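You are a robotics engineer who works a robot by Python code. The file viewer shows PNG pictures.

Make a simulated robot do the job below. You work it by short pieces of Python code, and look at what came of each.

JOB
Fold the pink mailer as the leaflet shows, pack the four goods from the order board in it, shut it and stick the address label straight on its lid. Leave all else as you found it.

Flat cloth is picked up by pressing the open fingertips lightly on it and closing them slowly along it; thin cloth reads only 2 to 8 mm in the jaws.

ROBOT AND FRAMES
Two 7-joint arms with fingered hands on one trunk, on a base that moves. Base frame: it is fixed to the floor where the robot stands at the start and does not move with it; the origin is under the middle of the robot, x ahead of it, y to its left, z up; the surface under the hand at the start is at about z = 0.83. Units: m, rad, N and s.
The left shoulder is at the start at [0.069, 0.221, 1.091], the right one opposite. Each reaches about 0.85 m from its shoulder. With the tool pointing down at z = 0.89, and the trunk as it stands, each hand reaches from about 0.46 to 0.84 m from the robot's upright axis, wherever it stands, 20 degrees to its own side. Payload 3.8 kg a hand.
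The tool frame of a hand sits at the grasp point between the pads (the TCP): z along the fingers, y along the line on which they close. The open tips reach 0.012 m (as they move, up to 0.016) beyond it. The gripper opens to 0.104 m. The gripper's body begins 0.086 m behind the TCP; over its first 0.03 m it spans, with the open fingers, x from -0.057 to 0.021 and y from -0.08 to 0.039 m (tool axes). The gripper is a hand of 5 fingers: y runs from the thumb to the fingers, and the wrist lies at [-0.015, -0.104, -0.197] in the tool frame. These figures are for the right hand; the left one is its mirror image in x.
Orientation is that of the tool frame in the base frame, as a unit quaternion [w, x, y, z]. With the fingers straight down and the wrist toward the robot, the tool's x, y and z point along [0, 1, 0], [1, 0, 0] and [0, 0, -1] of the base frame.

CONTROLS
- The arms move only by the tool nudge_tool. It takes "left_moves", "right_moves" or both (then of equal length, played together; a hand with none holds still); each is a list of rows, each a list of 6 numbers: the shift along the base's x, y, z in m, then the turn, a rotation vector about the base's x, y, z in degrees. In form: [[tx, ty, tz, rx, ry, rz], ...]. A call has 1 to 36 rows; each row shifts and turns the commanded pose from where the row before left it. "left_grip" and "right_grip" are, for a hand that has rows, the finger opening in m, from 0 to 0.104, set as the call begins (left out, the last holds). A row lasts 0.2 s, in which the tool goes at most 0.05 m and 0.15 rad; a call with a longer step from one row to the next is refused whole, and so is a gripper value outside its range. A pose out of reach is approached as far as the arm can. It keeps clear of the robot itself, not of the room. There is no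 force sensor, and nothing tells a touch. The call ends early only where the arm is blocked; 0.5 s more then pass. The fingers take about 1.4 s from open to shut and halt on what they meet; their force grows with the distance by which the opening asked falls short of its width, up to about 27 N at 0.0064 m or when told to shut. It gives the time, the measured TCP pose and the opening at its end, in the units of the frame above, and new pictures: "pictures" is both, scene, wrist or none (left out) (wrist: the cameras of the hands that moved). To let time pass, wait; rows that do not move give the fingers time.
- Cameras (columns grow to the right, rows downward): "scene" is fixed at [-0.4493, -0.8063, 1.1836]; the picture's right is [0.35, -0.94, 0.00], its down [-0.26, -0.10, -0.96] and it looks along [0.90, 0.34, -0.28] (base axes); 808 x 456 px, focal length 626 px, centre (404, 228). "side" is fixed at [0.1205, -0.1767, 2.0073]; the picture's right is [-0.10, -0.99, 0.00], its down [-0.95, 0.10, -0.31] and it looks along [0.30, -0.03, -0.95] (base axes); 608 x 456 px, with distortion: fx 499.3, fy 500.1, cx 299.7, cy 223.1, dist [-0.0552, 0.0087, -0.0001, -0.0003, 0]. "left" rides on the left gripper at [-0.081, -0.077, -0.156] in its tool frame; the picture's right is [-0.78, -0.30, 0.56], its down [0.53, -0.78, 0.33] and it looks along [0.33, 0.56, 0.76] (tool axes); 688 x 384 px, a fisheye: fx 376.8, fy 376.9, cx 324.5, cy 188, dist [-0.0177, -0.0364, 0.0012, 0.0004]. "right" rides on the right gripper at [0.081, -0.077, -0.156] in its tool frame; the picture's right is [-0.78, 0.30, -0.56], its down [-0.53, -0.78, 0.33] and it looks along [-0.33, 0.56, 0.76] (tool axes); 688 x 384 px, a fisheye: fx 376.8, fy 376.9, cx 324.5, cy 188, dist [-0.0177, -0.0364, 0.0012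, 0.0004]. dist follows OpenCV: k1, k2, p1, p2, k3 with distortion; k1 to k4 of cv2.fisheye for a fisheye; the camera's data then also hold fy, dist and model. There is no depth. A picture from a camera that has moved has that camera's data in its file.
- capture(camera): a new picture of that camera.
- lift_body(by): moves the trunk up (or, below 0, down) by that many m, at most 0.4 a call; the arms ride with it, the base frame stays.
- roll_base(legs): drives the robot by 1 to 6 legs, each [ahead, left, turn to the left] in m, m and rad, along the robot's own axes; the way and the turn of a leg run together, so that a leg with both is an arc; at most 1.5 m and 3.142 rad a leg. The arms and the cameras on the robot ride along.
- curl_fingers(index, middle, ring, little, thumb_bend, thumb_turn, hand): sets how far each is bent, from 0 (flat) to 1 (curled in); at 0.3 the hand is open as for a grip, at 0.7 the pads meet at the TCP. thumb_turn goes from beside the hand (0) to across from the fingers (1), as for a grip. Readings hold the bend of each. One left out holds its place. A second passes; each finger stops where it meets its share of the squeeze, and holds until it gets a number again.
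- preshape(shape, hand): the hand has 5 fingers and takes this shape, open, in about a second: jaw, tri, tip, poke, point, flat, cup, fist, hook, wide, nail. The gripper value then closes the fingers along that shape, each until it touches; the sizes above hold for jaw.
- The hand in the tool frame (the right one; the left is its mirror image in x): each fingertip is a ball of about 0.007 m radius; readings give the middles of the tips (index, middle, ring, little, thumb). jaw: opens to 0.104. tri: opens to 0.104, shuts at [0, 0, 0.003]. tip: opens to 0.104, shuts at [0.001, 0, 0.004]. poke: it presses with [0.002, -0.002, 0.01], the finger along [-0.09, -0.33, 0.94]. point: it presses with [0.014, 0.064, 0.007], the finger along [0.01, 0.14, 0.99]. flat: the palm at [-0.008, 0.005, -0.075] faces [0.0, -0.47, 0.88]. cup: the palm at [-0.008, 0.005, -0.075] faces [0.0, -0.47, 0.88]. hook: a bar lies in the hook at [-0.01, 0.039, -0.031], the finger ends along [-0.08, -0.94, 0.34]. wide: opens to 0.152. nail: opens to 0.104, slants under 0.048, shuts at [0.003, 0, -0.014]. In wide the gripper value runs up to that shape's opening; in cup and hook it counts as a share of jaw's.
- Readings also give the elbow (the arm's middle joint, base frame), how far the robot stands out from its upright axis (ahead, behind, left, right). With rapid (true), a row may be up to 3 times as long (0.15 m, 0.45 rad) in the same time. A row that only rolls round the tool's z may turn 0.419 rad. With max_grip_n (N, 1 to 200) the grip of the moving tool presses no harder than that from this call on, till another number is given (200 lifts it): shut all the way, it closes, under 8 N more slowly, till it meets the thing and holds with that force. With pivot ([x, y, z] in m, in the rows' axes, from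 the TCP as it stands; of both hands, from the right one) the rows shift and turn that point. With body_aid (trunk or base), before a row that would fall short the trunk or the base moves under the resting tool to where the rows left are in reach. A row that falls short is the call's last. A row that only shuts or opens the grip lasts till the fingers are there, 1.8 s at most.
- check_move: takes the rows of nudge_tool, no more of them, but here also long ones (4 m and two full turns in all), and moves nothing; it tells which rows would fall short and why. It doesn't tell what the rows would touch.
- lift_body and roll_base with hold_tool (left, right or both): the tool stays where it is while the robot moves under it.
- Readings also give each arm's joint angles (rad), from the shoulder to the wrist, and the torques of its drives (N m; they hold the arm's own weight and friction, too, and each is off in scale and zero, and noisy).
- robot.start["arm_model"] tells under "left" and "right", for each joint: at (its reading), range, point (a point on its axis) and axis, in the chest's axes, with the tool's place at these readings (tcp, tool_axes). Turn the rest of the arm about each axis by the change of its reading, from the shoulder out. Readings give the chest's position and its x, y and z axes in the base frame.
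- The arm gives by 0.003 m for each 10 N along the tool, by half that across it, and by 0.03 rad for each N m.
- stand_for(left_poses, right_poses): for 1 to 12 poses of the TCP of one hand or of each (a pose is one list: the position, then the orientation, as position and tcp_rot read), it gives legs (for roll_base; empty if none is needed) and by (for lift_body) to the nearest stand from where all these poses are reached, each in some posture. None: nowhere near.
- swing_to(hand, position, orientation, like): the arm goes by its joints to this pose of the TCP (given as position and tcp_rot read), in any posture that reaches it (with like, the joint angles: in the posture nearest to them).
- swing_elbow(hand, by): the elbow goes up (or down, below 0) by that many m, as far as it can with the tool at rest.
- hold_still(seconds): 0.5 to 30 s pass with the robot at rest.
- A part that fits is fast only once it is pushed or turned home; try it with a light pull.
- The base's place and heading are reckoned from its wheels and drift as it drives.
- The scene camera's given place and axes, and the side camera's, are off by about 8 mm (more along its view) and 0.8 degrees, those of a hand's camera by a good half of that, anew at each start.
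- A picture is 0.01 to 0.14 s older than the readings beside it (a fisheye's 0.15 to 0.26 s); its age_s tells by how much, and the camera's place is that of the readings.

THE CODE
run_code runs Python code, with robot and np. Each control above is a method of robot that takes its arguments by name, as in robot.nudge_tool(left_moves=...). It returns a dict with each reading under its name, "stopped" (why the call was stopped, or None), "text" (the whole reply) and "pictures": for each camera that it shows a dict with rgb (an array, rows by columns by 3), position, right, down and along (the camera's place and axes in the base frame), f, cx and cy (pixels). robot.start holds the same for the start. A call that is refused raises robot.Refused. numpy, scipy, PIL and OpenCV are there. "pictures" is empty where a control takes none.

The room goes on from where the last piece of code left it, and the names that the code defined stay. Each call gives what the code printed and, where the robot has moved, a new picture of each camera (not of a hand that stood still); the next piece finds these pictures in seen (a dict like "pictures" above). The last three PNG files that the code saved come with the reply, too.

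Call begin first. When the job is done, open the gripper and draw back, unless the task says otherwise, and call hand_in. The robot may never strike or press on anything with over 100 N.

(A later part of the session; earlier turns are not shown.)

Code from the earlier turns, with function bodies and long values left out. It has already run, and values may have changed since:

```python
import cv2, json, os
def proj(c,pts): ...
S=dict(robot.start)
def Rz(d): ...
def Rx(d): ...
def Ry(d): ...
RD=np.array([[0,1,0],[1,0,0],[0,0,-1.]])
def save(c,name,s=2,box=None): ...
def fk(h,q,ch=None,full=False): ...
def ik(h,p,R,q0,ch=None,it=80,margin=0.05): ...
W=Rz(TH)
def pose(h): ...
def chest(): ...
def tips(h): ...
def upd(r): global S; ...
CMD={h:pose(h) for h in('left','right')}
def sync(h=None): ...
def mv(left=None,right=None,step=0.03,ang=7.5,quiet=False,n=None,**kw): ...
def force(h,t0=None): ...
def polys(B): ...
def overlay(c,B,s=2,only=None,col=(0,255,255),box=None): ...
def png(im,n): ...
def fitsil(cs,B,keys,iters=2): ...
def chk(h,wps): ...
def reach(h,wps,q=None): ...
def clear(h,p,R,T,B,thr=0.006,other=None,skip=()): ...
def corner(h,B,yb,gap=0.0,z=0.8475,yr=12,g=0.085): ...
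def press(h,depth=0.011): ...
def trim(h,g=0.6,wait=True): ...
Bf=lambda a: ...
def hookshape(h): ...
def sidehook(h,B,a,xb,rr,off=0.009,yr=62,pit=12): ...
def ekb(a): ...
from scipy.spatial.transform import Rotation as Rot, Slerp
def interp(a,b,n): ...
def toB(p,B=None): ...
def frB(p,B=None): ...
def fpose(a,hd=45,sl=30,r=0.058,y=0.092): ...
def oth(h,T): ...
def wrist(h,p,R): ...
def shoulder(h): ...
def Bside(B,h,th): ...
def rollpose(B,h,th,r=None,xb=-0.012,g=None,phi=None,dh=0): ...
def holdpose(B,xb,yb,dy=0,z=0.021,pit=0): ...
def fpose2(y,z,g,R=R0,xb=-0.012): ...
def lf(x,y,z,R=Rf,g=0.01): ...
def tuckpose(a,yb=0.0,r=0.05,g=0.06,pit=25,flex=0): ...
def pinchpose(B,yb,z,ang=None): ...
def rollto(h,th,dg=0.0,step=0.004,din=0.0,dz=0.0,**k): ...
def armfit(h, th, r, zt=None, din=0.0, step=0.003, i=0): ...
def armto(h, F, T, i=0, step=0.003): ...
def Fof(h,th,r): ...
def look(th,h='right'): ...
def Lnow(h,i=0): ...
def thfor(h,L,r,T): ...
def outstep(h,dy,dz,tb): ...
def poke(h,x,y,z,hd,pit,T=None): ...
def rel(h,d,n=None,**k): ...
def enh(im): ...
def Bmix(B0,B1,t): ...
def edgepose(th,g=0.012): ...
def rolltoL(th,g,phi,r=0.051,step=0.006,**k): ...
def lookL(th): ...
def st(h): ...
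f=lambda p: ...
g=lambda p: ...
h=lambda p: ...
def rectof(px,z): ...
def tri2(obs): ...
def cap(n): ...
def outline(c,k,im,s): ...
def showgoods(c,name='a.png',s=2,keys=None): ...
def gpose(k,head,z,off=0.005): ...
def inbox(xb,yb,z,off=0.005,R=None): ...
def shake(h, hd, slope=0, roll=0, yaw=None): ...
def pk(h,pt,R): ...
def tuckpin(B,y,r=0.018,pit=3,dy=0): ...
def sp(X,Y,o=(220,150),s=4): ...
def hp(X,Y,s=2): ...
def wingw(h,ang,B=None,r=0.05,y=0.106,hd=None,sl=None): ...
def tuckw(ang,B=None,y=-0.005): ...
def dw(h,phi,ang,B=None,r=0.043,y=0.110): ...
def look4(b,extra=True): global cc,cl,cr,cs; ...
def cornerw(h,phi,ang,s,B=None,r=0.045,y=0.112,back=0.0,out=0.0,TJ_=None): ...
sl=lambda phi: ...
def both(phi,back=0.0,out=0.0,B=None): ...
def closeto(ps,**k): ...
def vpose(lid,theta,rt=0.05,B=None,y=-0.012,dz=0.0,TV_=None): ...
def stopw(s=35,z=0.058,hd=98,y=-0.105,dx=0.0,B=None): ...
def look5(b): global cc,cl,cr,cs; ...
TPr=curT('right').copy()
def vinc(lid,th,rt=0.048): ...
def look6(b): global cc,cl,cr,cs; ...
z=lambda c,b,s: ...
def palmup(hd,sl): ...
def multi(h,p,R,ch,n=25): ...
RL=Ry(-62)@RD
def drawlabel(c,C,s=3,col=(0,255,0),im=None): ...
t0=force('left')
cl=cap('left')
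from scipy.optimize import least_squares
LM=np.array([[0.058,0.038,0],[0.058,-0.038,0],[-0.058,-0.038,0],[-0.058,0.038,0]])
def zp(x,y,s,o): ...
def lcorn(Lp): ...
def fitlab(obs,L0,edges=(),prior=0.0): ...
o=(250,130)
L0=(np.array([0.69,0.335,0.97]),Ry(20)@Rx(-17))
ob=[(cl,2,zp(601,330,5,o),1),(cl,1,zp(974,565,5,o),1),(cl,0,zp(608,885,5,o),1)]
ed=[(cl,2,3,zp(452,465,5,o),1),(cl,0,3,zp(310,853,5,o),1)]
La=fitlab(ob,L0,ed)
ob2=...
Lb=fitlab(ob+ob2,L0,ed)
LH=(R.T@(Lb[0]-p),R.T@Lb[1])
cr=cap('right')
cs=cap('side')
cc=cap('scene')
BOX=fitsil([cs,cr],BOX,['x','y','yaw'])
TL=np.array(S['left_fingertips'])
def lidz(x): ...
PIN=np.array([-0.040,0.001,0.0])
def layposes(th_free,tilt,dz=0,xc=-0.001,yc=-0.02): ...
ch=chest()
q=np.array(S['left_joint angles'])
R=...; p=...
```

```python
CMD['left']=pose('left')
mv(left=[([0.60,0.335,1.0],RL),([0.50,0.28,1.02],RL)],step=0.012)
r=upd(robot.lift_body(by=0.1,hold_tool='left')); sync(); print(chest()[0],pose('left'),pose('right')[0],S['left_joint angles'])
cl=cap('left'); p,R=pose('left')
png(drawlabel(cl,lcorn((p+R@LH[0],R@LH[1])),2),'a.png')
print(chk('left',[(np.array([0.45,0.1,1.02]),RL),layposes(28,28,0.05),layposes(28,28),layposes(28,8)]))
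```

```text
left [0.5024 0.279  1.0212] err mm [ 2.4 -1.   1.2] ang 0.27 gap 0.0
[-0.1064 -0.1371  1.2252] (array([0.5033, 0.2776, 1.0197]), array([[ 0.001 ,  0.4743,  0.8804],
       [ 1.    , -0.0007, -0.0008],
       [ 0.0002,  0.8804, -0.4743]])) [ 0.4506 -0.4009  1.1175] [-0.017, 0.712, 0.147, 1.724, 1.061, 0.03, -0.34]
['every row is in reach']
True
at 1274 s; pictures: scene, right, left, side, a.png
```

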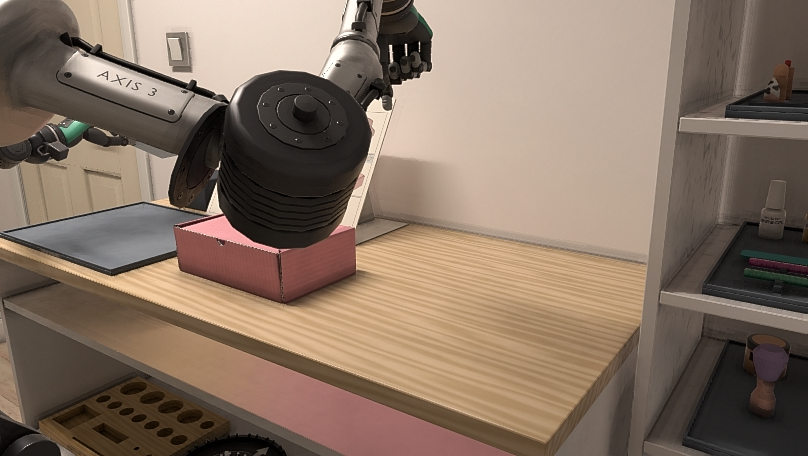

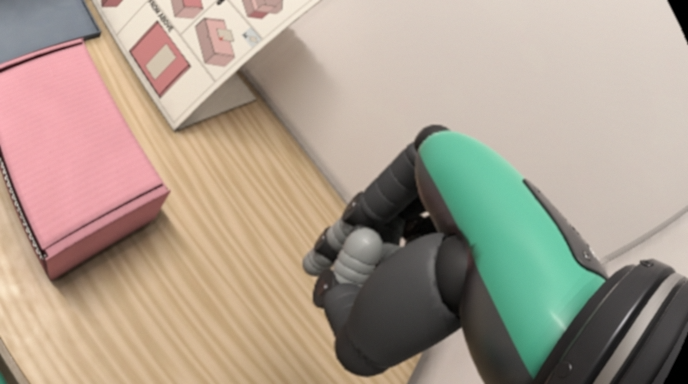

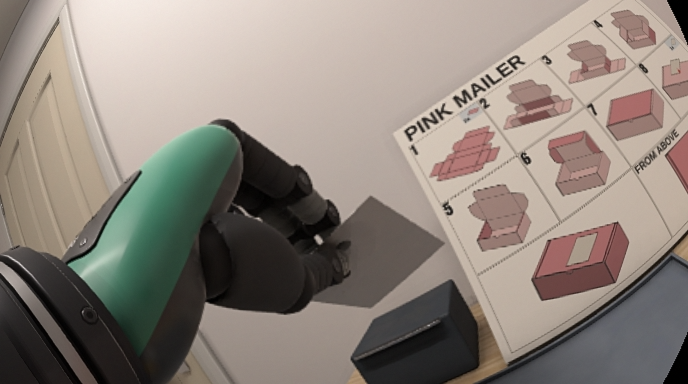

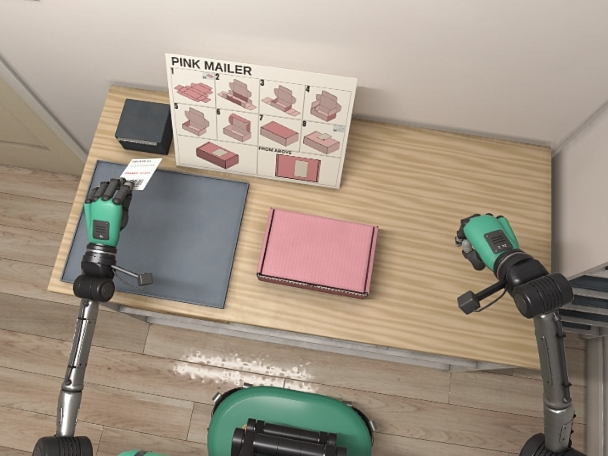

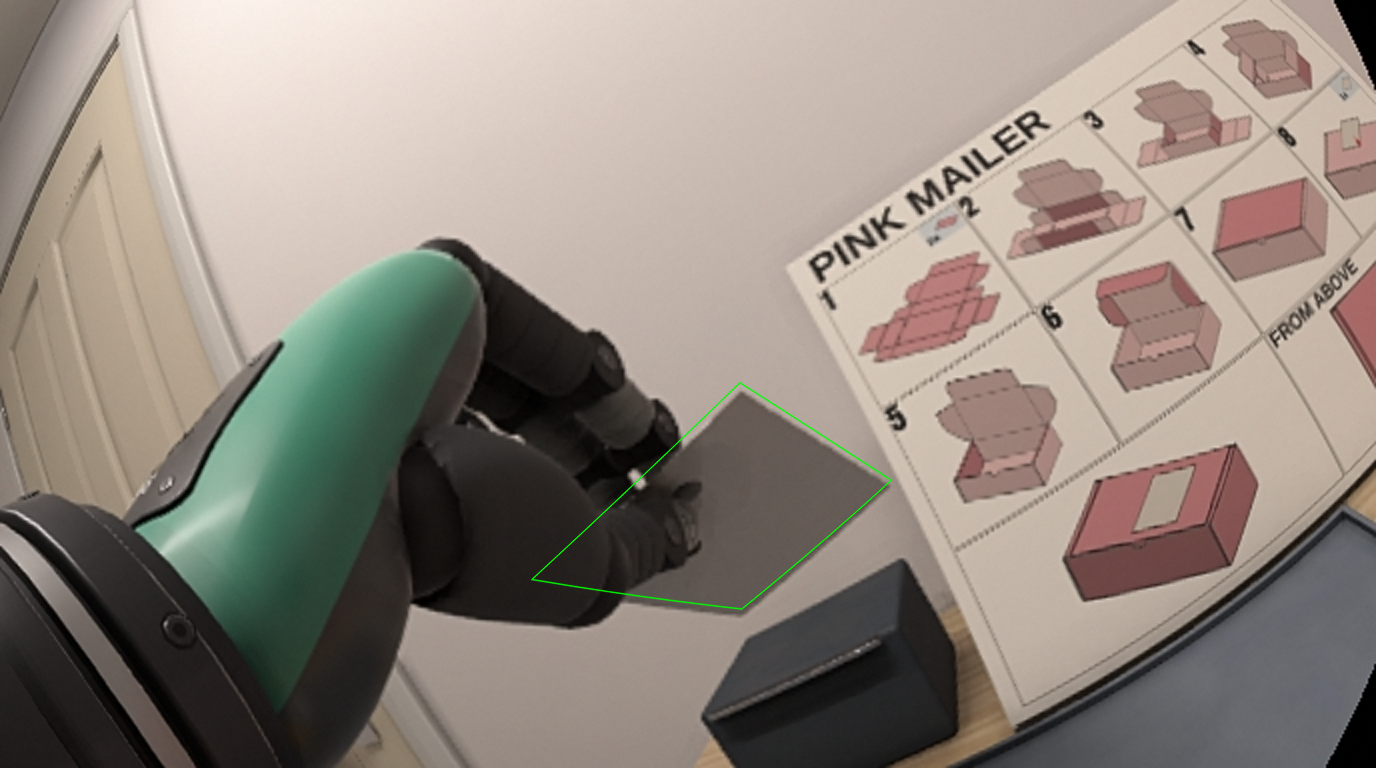

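```python
pA,RA=layposes(29,29,0.05)
mv(left=[([0.47,0.15,1.02],RA)],step=0.015,ang=2); print(S['left_joint angles'],W.T@np.array(S['left_elbow']) if 'left_elbow' in S else '')
mv(left=[([0.44,0.0,1.02],RA)],step=0.015); print(S['left_joint angles'])
mv(left=[(pA,RA)],step=0.015); print(S['left_joint angles'],W.T@np.array(S['left_elbow']) if 'left_elbow' in S else '')
print(trim('left'))
cl=cap('left'); cs=cap('side'); cr=cap('right'); cc=cap('scene'); p,R=pose('left')
Lc=(p+R@LH[0],R@LH[1])
png(drawlabel(cl,lcorn(Lc),2),'a.png'); png(drawlabel(cs,lcorn(Lc),6)[180*6:330*6,230*6:410*6],'b.png'); png(drawlabel(cr,lcorn(Lc),2),'c.png')
```

```text
left [0.4665 0.151  1.0204] err mm [-3.5  1.   0.4] ang 0.19 gap 0.0
[-0.084, 0.375, 0.148, 2.028, 0.747, -0.208, -0.506] [-0.0734  0.1948  0.9507]
left [ 0.4387 -0.0013  1.0196] err mm [-1.3 -1.3 -0.4] ang 0.19 gap 0.0
[-0.141, -0.093, -0.091, 2.155, 0.199, -0.265, -0.482]
left [ 0.4229 -0.1532  1.0088] err mm [-0.2  0.8 -1.1] ang 0.26 gap 0.0
[0.185, 0.22, -0.78, 1.983, -1.155, -0.757, 1.037] [-0.0094  0.1233  0.9363]
[-0.0002  0.001  -0.0008]
at 1283 s; pictures: scene, left, side, a.png, b.png, c.png
```

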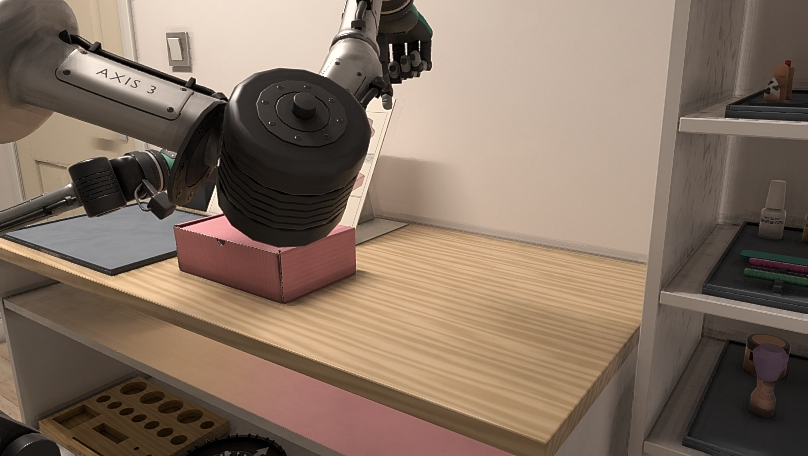

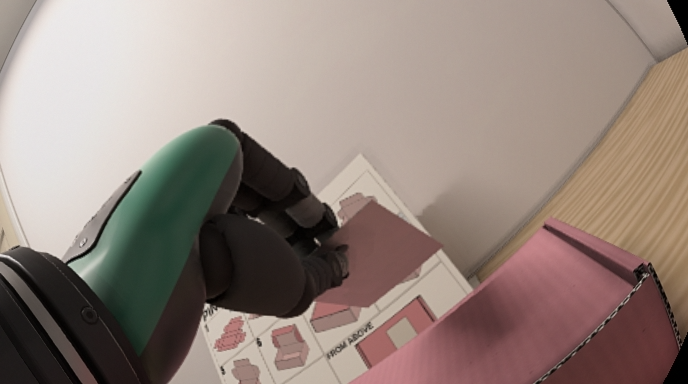

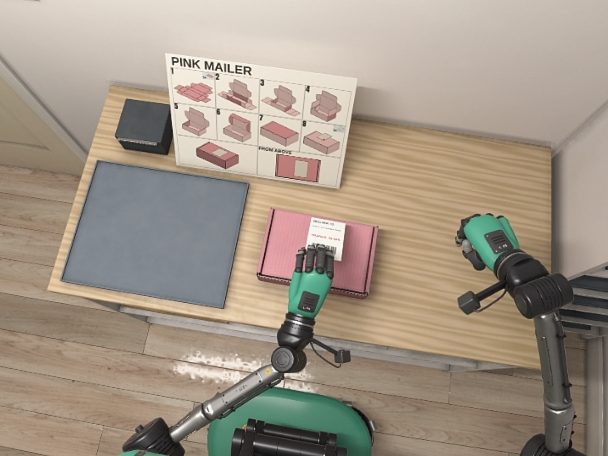

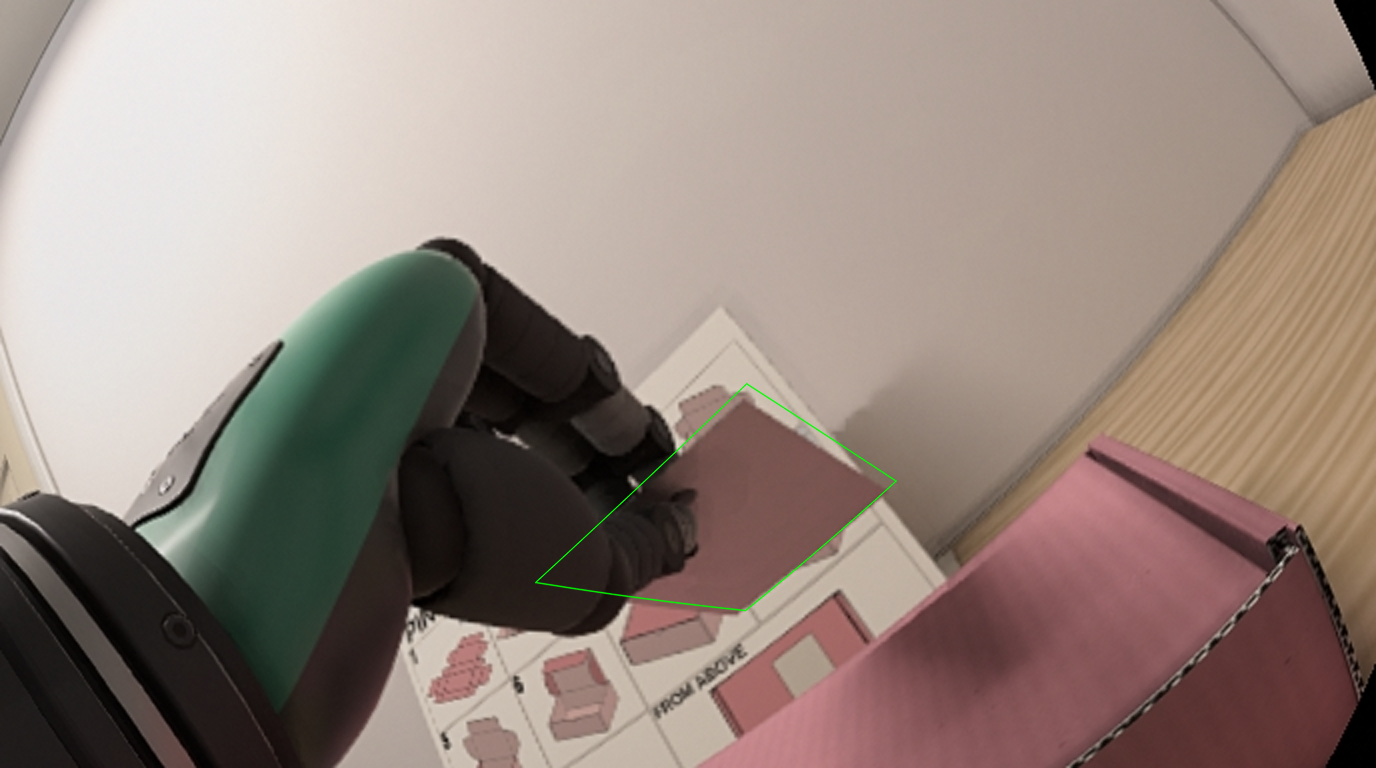

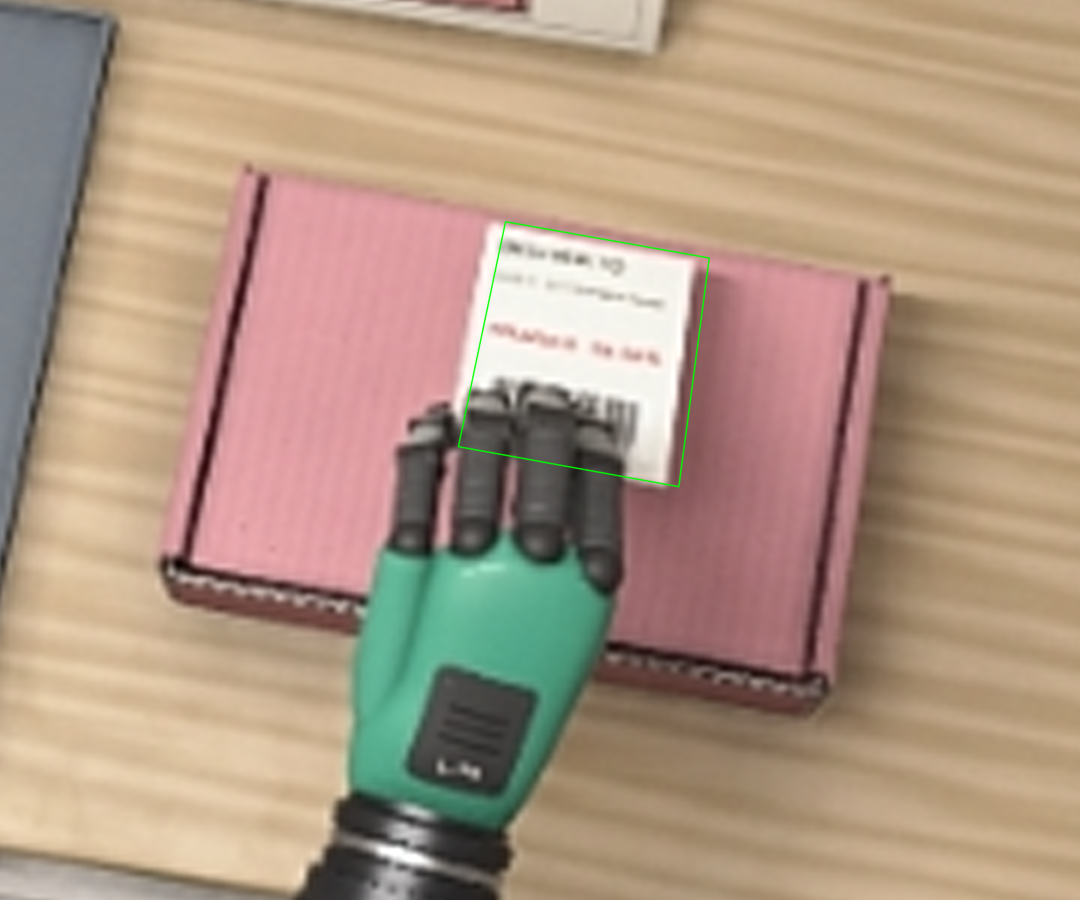

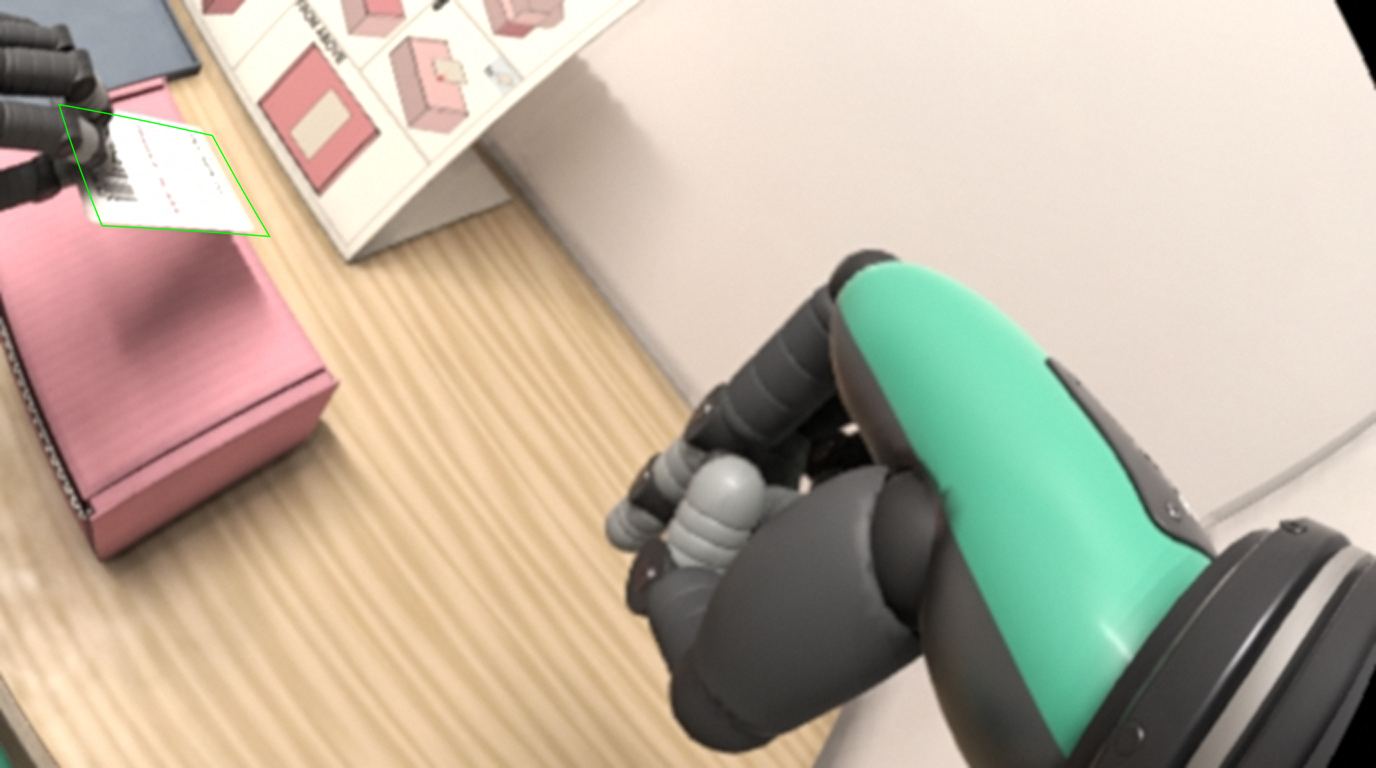

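```python
pF,RF=layposes(29,8)
TLo=TL.copy(); TLo[:4,1]+=0.03
tgt=frB([0.035,-0.02,0.081+0.004+0.007])
for yaw in (30,50,70,85):
  for pit in (10,25):
    Rr=Rz(yaw)@Ry(-pit)@RD; p,_=pk('right',tgt,Rr)
    print(yaw,pit,reach('right',[(p+[0,-0.1,0.1],Rr),(p+[0,0,0.05],Rr),(p,Rr)]),clear('right',p,Rr,TPr,BOX,0.02,other=('left',pF,RF,TLo)),clear('right',p,Rr,TPr,BOX,0.02,other=('left',*layposes(29,29),TL),skip=('lid',)))
```

```text
30 10 ([0, 0, 0], array([ 0.83,  0.38, -0.84,  1.56,  0.59, -1.04,  0.28])) {'index/lid': 20, 'index_tip/lid': 5, 'thumb/other': -11, 'thumb_tip/other': 9} {'thumb/other': -8, 'thumb_tip/other': 14, 'palm/other': 14, 'flange/other': 15, 'cam/other': -1}
30 25 ([0, 0, 0], array([ 0.61,  0.41, -0.72,  1.69,  0.42, -0.77,  0.27])) {'index_tip/lid': 5, 'middle_tip/other': 18, 'thumb/other': -21, 'thumb_tip/other': 4, 'palm/other': 6, 'flange/other': 16, 'cam/other': 7} {'thumb/other': -18, 'thumb_tip/other': 7, 'palm/other': 0, 'flange/other': 11, 'cam/other': -14}
50 10 ([0, 0, 0], array([ 0.87,  0.37, -0.77,  1.42,  0.98, -1.01, -0.28])) {'index/lid': 20, 'index_tip/lid': 5, 'thumb/other': 6, 'thumb_tip/other': 15} {'thumb/other': 9, 'thumb_tip/other': 19, 'cam/other': 9}
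50 25 ([0, 0, 0], array([ 0.69,  0.42, -0.67,  1.51,  1.09, -0.75, -0.44])) {'index_tip/lid': 5, 'thumb/other': 0, 'thumb_tip/other': 10} {'thumb/other': 4, 'thumb_tip/other': 15, 'palm/other': 18, 'cam/other': 11}
70 10 ([0, 0, 0], array([ 0.97,  0.3 , -0.74,  1.17,  1.31, -1.15, -0.8 ])) {'index/lid': 20, 'index_tip/lid': 5, 'thumb/other': 20} {}
70 25 ([0, 0, 0], array([ 0.82,  0.33, -0.61,  1.21,  1.5 , -1.03, -1.02])) {'index_tip/lid': 5, 'thumb/other': 20, 'thumb_tip/other': 20} {}
85 10 ([0, 0, 0], array([ 1.08,  0.2 , -0.74,  0.89,  1.45, -1.31, -1.16])) {'index_tip/lid': 5} {}
85 25 ([0, 0, 0], array([ 0.99,  0.21, -0.61,  0.85,  1.64, -1.28, -1.36])) {'index_tip/lid': 5} {}
at 1283 s; pictures: none, as the robot has not moved
```

```python
RR=Rz(70)@Ry(-15)@RD
vR=pk('right',frB([0.03,-0.135,0.15]),RR)
print(chk('right',[vR]))
mv(right=[vR],step=0.025)
mv(left=[layposes(29,29,0.015)],step=0.008); trim('left')
cl=cap('left'); cs=cap('side'); cr=cap('right'); cc=cap('scene'); p,R=pose('left')
save(cl,'a.png',3,(250,130,688,384)); save(cs,'b.png',7,(240,190,400,320)); save(cr,'c.png',3,(0,0,450,330))
print(S['left_joint angles'],S['right_joint angles'])
```

```text
['every row is in reach']
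True
right [ 0.4838 -0.2746  0.9843] err mm [-0.6  0.1  1.5] ang 0.36 gap 0.0001
left [ 0.4221 -0.1521  0.9748] err mm [-1.   1.9 -0.1] ang 0.2 gap 0.0
[0.171, 0.232, -0.801, 1.899, -1.274, -0.738, 1.187] [0.899, 0.52, -0.524, 1.319, 1.475, -1.306, -0.904]
at 1287 s; pictures: scene, right, left, side, a.png, b.png, c.png
```

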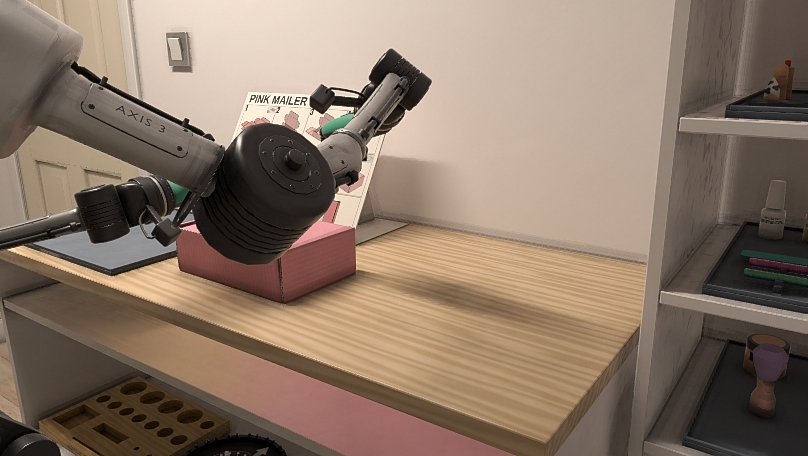

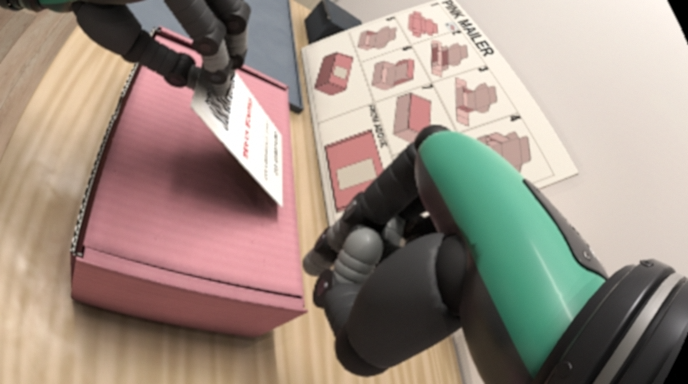

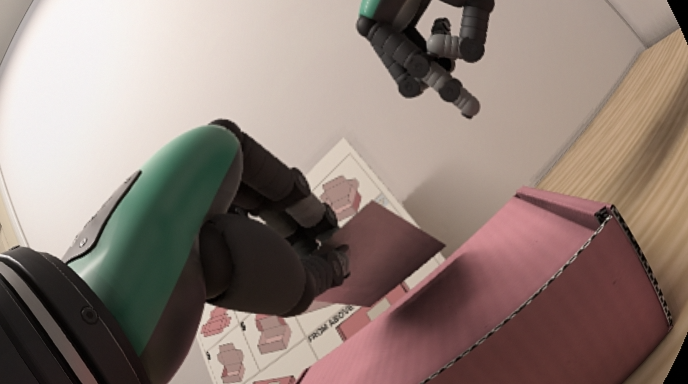

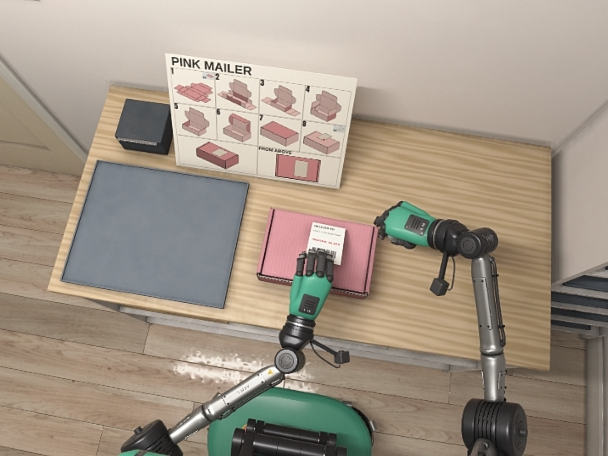

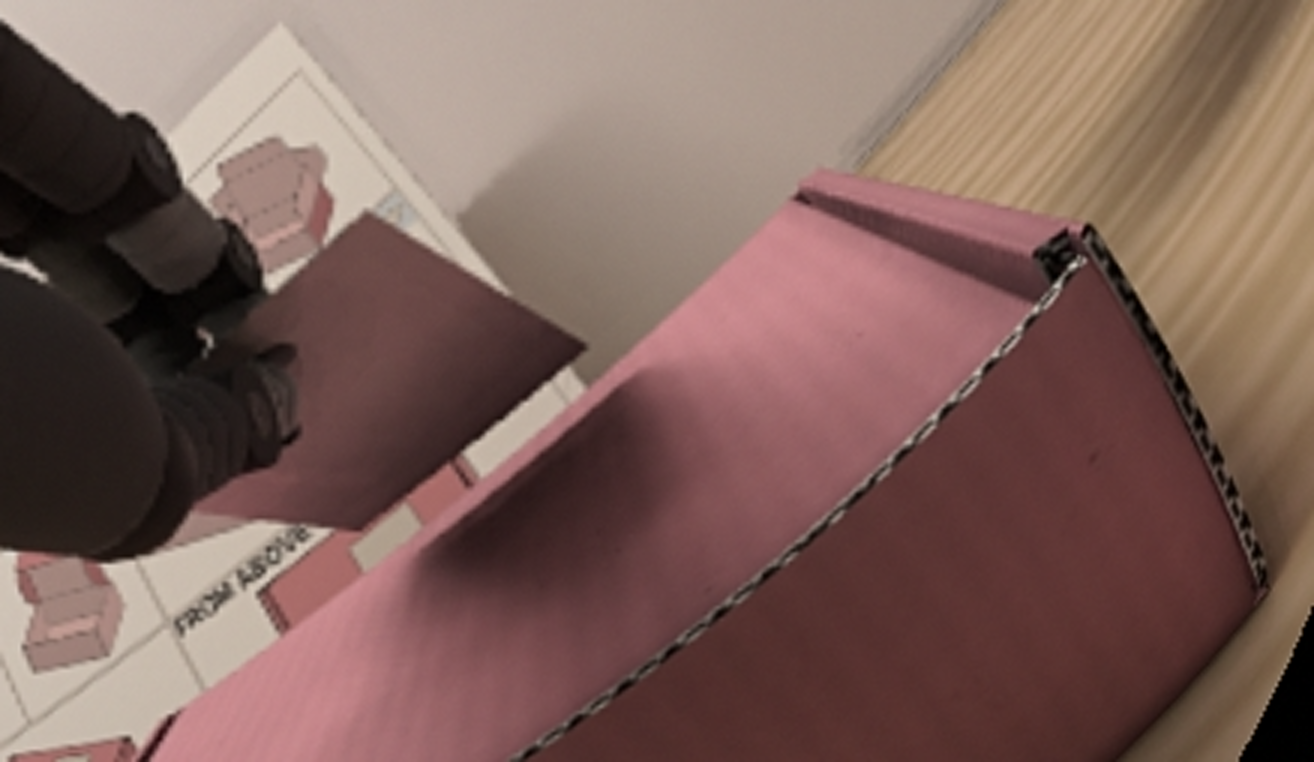

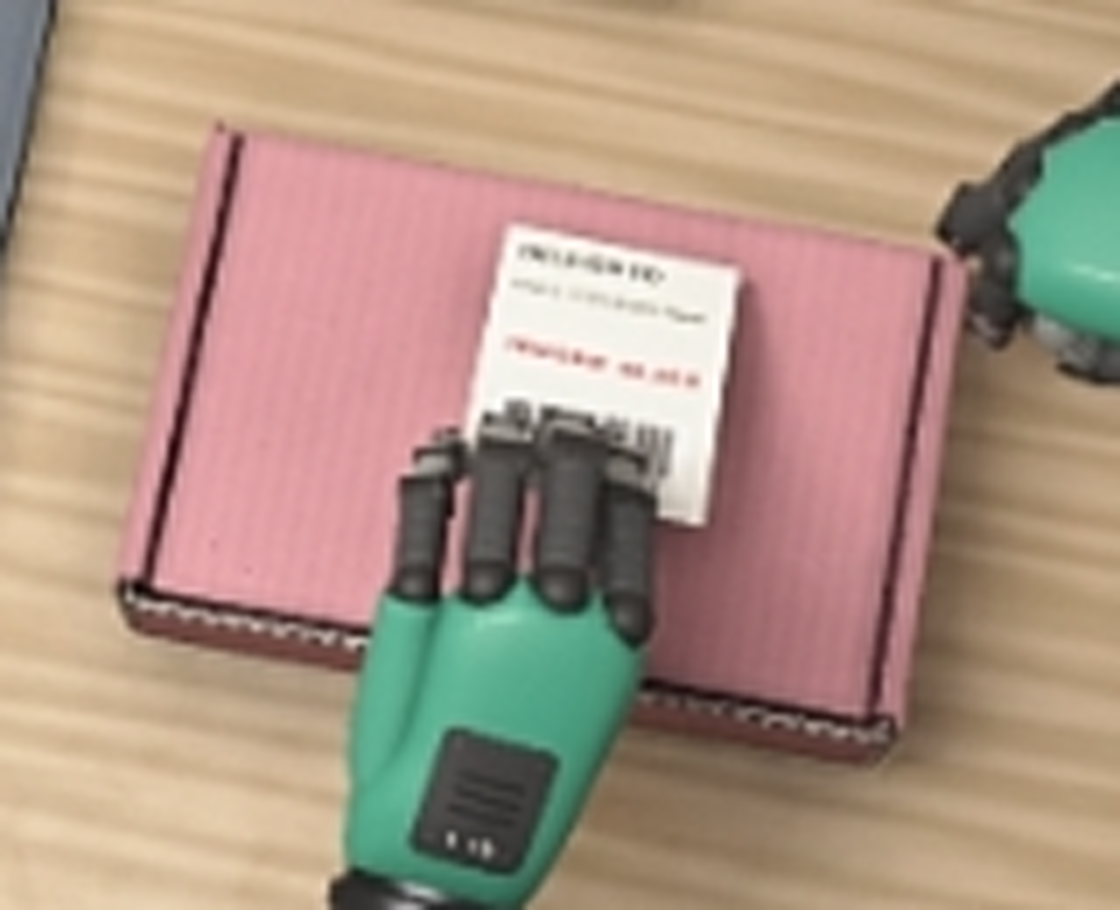

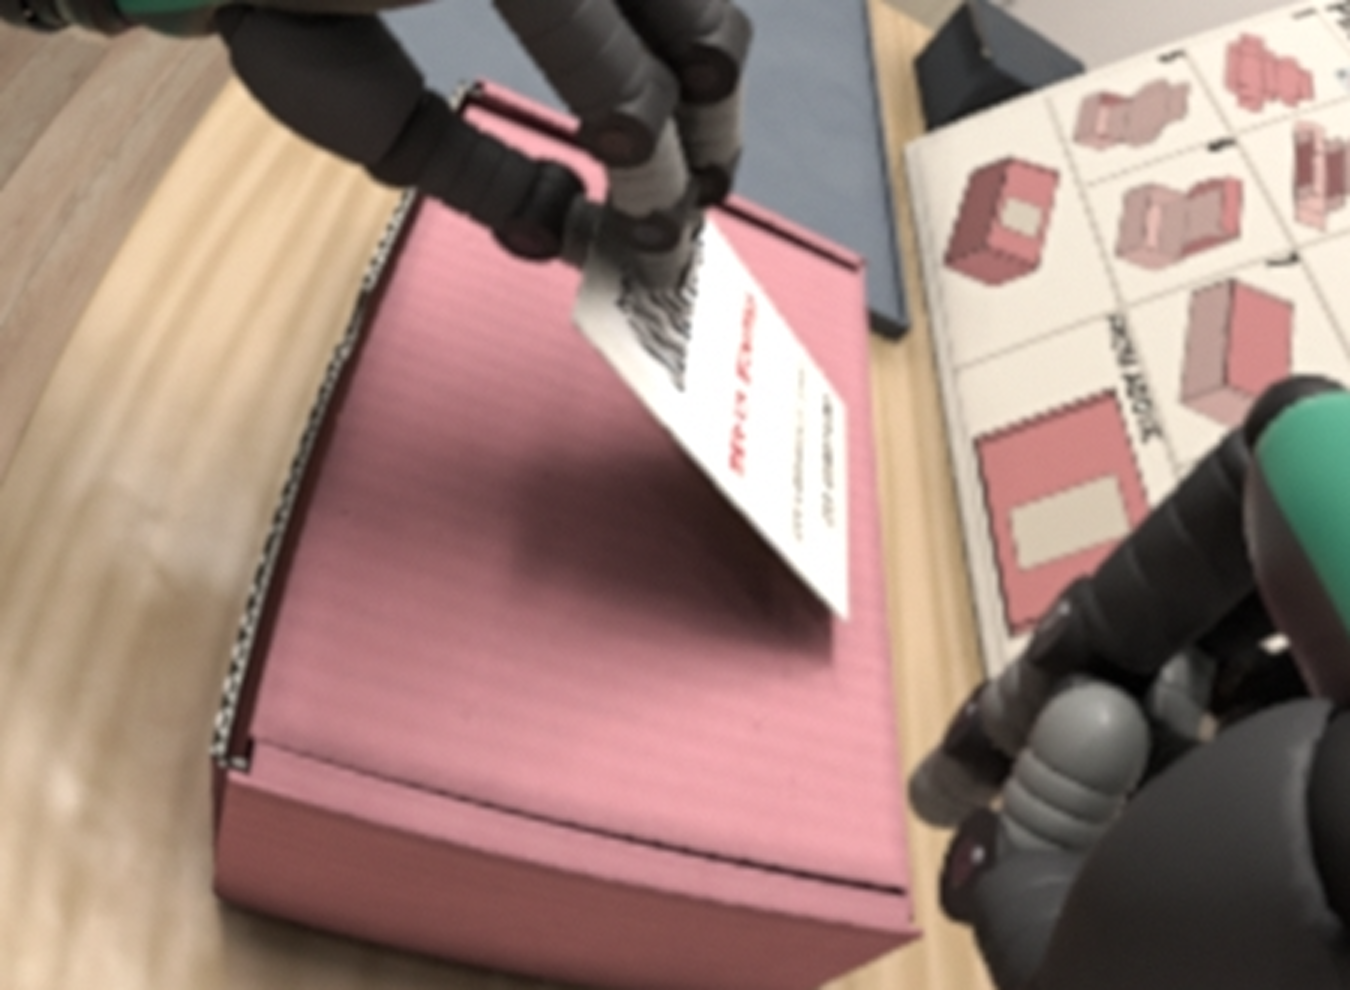

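```python
def camfix(c,pts,px,wt=0.3,wr=0.3):
    def mk(x):
        d=dict(c); Rr=Rot.from_rotvec(np.radians(x[3:])*0.2).as_matrix()
        d['position']=np.array(c['position'])+x[:3]*0.001
        for k in('right','down','along'): d[k]=Rr@np.array(c[k])
        return d
    P=np.array([frB(p) for p in pts]); px=np.array(px)
    s=least_squares(lambda x:np.r_[(proj(mk(x),P)-px).ravel(),wt*x[:3],wr*x[3:]],np.zeros(6))
    print('camfix',s.x.round(1),'res',s.fun[:-6].round(1)); return mk(s.x)
print([toB(v).round(4) for v in polys(BOX)['lid']])
LB=[[0.080,0.115,0.082],[0.080,-0.115,0.082],[-0.075,0.115,0.076],[-0.075,-0.115,0.076]]
os_=(240,190)
cs2=camfix(cs,LB,[zp(243,137,7,os_),zp(932,255,7,os_),zp(153,590,7,os_),zp(872,712,7,os_)])
cr2=camfix(cr,[LB[0],LB[1],LB[2],[0.081,-0.1275,0.082],[0.081,0.1275,0.082],[-0.084,-0.1275,0.081],[-0.084,0.1275,0.081]],[zp(*a,3,(0,0)) for a in [(862,270),(905,888),(467,105),(920,935),(866,260),(213,760),(468,80)]])
ol=(250,130)
cl2=camfix(cl,[LB[1],[0.081,-0.1275,0.082],[-0.084,-0.1275,0.081],[-0.079,-0.1275,0.0]],[zp(*a,3,ol) for a in [(795,197),(822,170),(1088,225),(1268,590)]])
ob=[(cs2,0,zp(507,224,7,os_),1.5),(cs2,1,zp(740,266,7,os_),1.5),(cs2,2,zp(703,525,7,os_),1.5),(cr2,0,zp(845,402,3,(0,0)),0.7),(cr2,1,zp(847,618,3,(0,0)),0.7),(cr2,2,zp(573,320,3,(0,0)),0.7),(cl2,2,zp(370,210,3,ol),0.3),(cl2,1,zp(588,346,3,ol),0.3),(cl2,0,zp(360,530,3,ol),0.3)]
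ed=[(cs2,0,3,zp(467,425,7,os_),1.5),(cr2,0,3,zp(707,210,3,(0,0)),0.7)]
Lp=fitlab(ob,(p+R@LH[0],R@LH[1]),ed)
print(np.array([toB(c) for c in lcorn(Lp)]), Rot.from_matrix(Rz(-BOX['yaw'])@Lp[1]).as_euler('ZYX',degrees=True))
print(np.array([toB(c) for c in lcorn((p+R@LH[0],R@LH[1]))]))
```

```text
[array([ 0.0749, -0.115 ,  0.0804]), array([-0.08 , -0.115,  0.075]), array([-0.08 ,  0.115,  0.075]), array([0.0749, 0.115 , 0.0804])]
camfix [ 0.2  0.3 -0.2  1.2 -1.1 -2.4] res [ 0.5 -0.2  0.1 -0.4  0.3  0.1 -1.   0.6]
camfix [ 2.9  4.2  0.5 -0.2 -2.7 -1.3] res [ 0.3  2.8  1.4 -1.9  2.5  1.9 -0.9 -1.5 -0.8 -0.2 -1.7  1.7 -0.5 -2.6]
camfix [-2.6  1.3 -2.3  0.3 -3.6  2.8] res [-1.1  0.9  0.4 -1.1  0.5  0.3 -0.1 -0.1]
res [-0.4  0.1 -1.1  0.5  0.5  0.6  0.5  0.4  0.6  0.4  0.1 -0.3 -0.2 -0.2  0.3  0.3  0.3 -0.2  0.1  0.2]
centre [ 0.4646 -0.1501  0.9537] ypr [-1.1 29.4  2.7]
[[ 0.0597  0.0248  0.0968]
 [ 0.0591 -0.0512  0.0937]
 [-0.042  -0.0527  0.1507]
 [-0.0414  0.0232  0.1538]] [ 0.8635 29.4087  2.6807]
[[ 0.056   0.0203  0.0955]
 [ 0.0563 -0.0557  0.0955]
 [-0.045  -0.056   0.152 ]
 [-0.0453  0.02    0.152 ]]
at 1287 s; pictures: none, as the robot has not moved
```

```python
H=cv2.getPerspectiveTransform(np.float32([(260,103),(320,192),(380,132),(315,44)]),np.float32([(0.1275,-0.082),(-0.1275,-0.082),(-0.1275,0.082),(0.1275,0.082)]))
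print(cv2.perspectiveTransform(np.float32([[(292,131),(329,89),(350,117),(311,159)]]),H))
p,R=pose('left'); LH0=LH; LH=(R.T@(Lp[0]-p),R.T@Lp[1]); print(LH,LH0)
def lidz(x): return 0.079+0.006*x/0.155
def lay(tilt,dz=0,th=29): return layposes(th,tilt,dz,xc=0.0,yc=-0.02)
mv(left=[lay(29,0.006)],step=0.004,ang=1); print(trim('left'))
mv(left=[lay(29,0.005)],n=2); upd(robot.hold_still(seconds=0.5))
cl=cap('left'); cs=cap('side'); cr=cap('right'); p,R=pose('left')
save(cl,'a.png',3,(250,130,688,384)); save(cs,'b.png',7,(240,190,400,320)); save(cr,'c.png',3,(0,0,450,330))
```

```text
[[[ 0.0208 -0.0593]
  [ 0.0264  0.0514]
  [-0.0552  0.0524]
  [-0.0588 -0.0595]]]
(array([0.0022, 0.002 , 0.0469]), array([[-0.0209,  0.9875,  0.1564],
       [-0.0035, -0.1565,  0.9877],
       [ 0.9998,  0.0201,  0.0067]])) (array([-0.0019,  0.0011,  0.0438]), array([[-0.0299,  0.9799,  0.1972],
       [ 0.0032, -0.1972,  0.9804],
       [ 0.9995,  0.0299,  0.0028]]))
left [ 0.4199 -0.1562  0.9668] err mm [-0.6  1.3  1.1] ang 0.39 gap 0.0
[-0.0004  0.0012  0.0006]
left [ 0.4202 -0.1593  0.9644] err mm [-0.3 -1.8 -0.3] ang 0.26 gap 0.0
at 1290 s; pictures: scene, left, side, a.png, b.png, c.png
```

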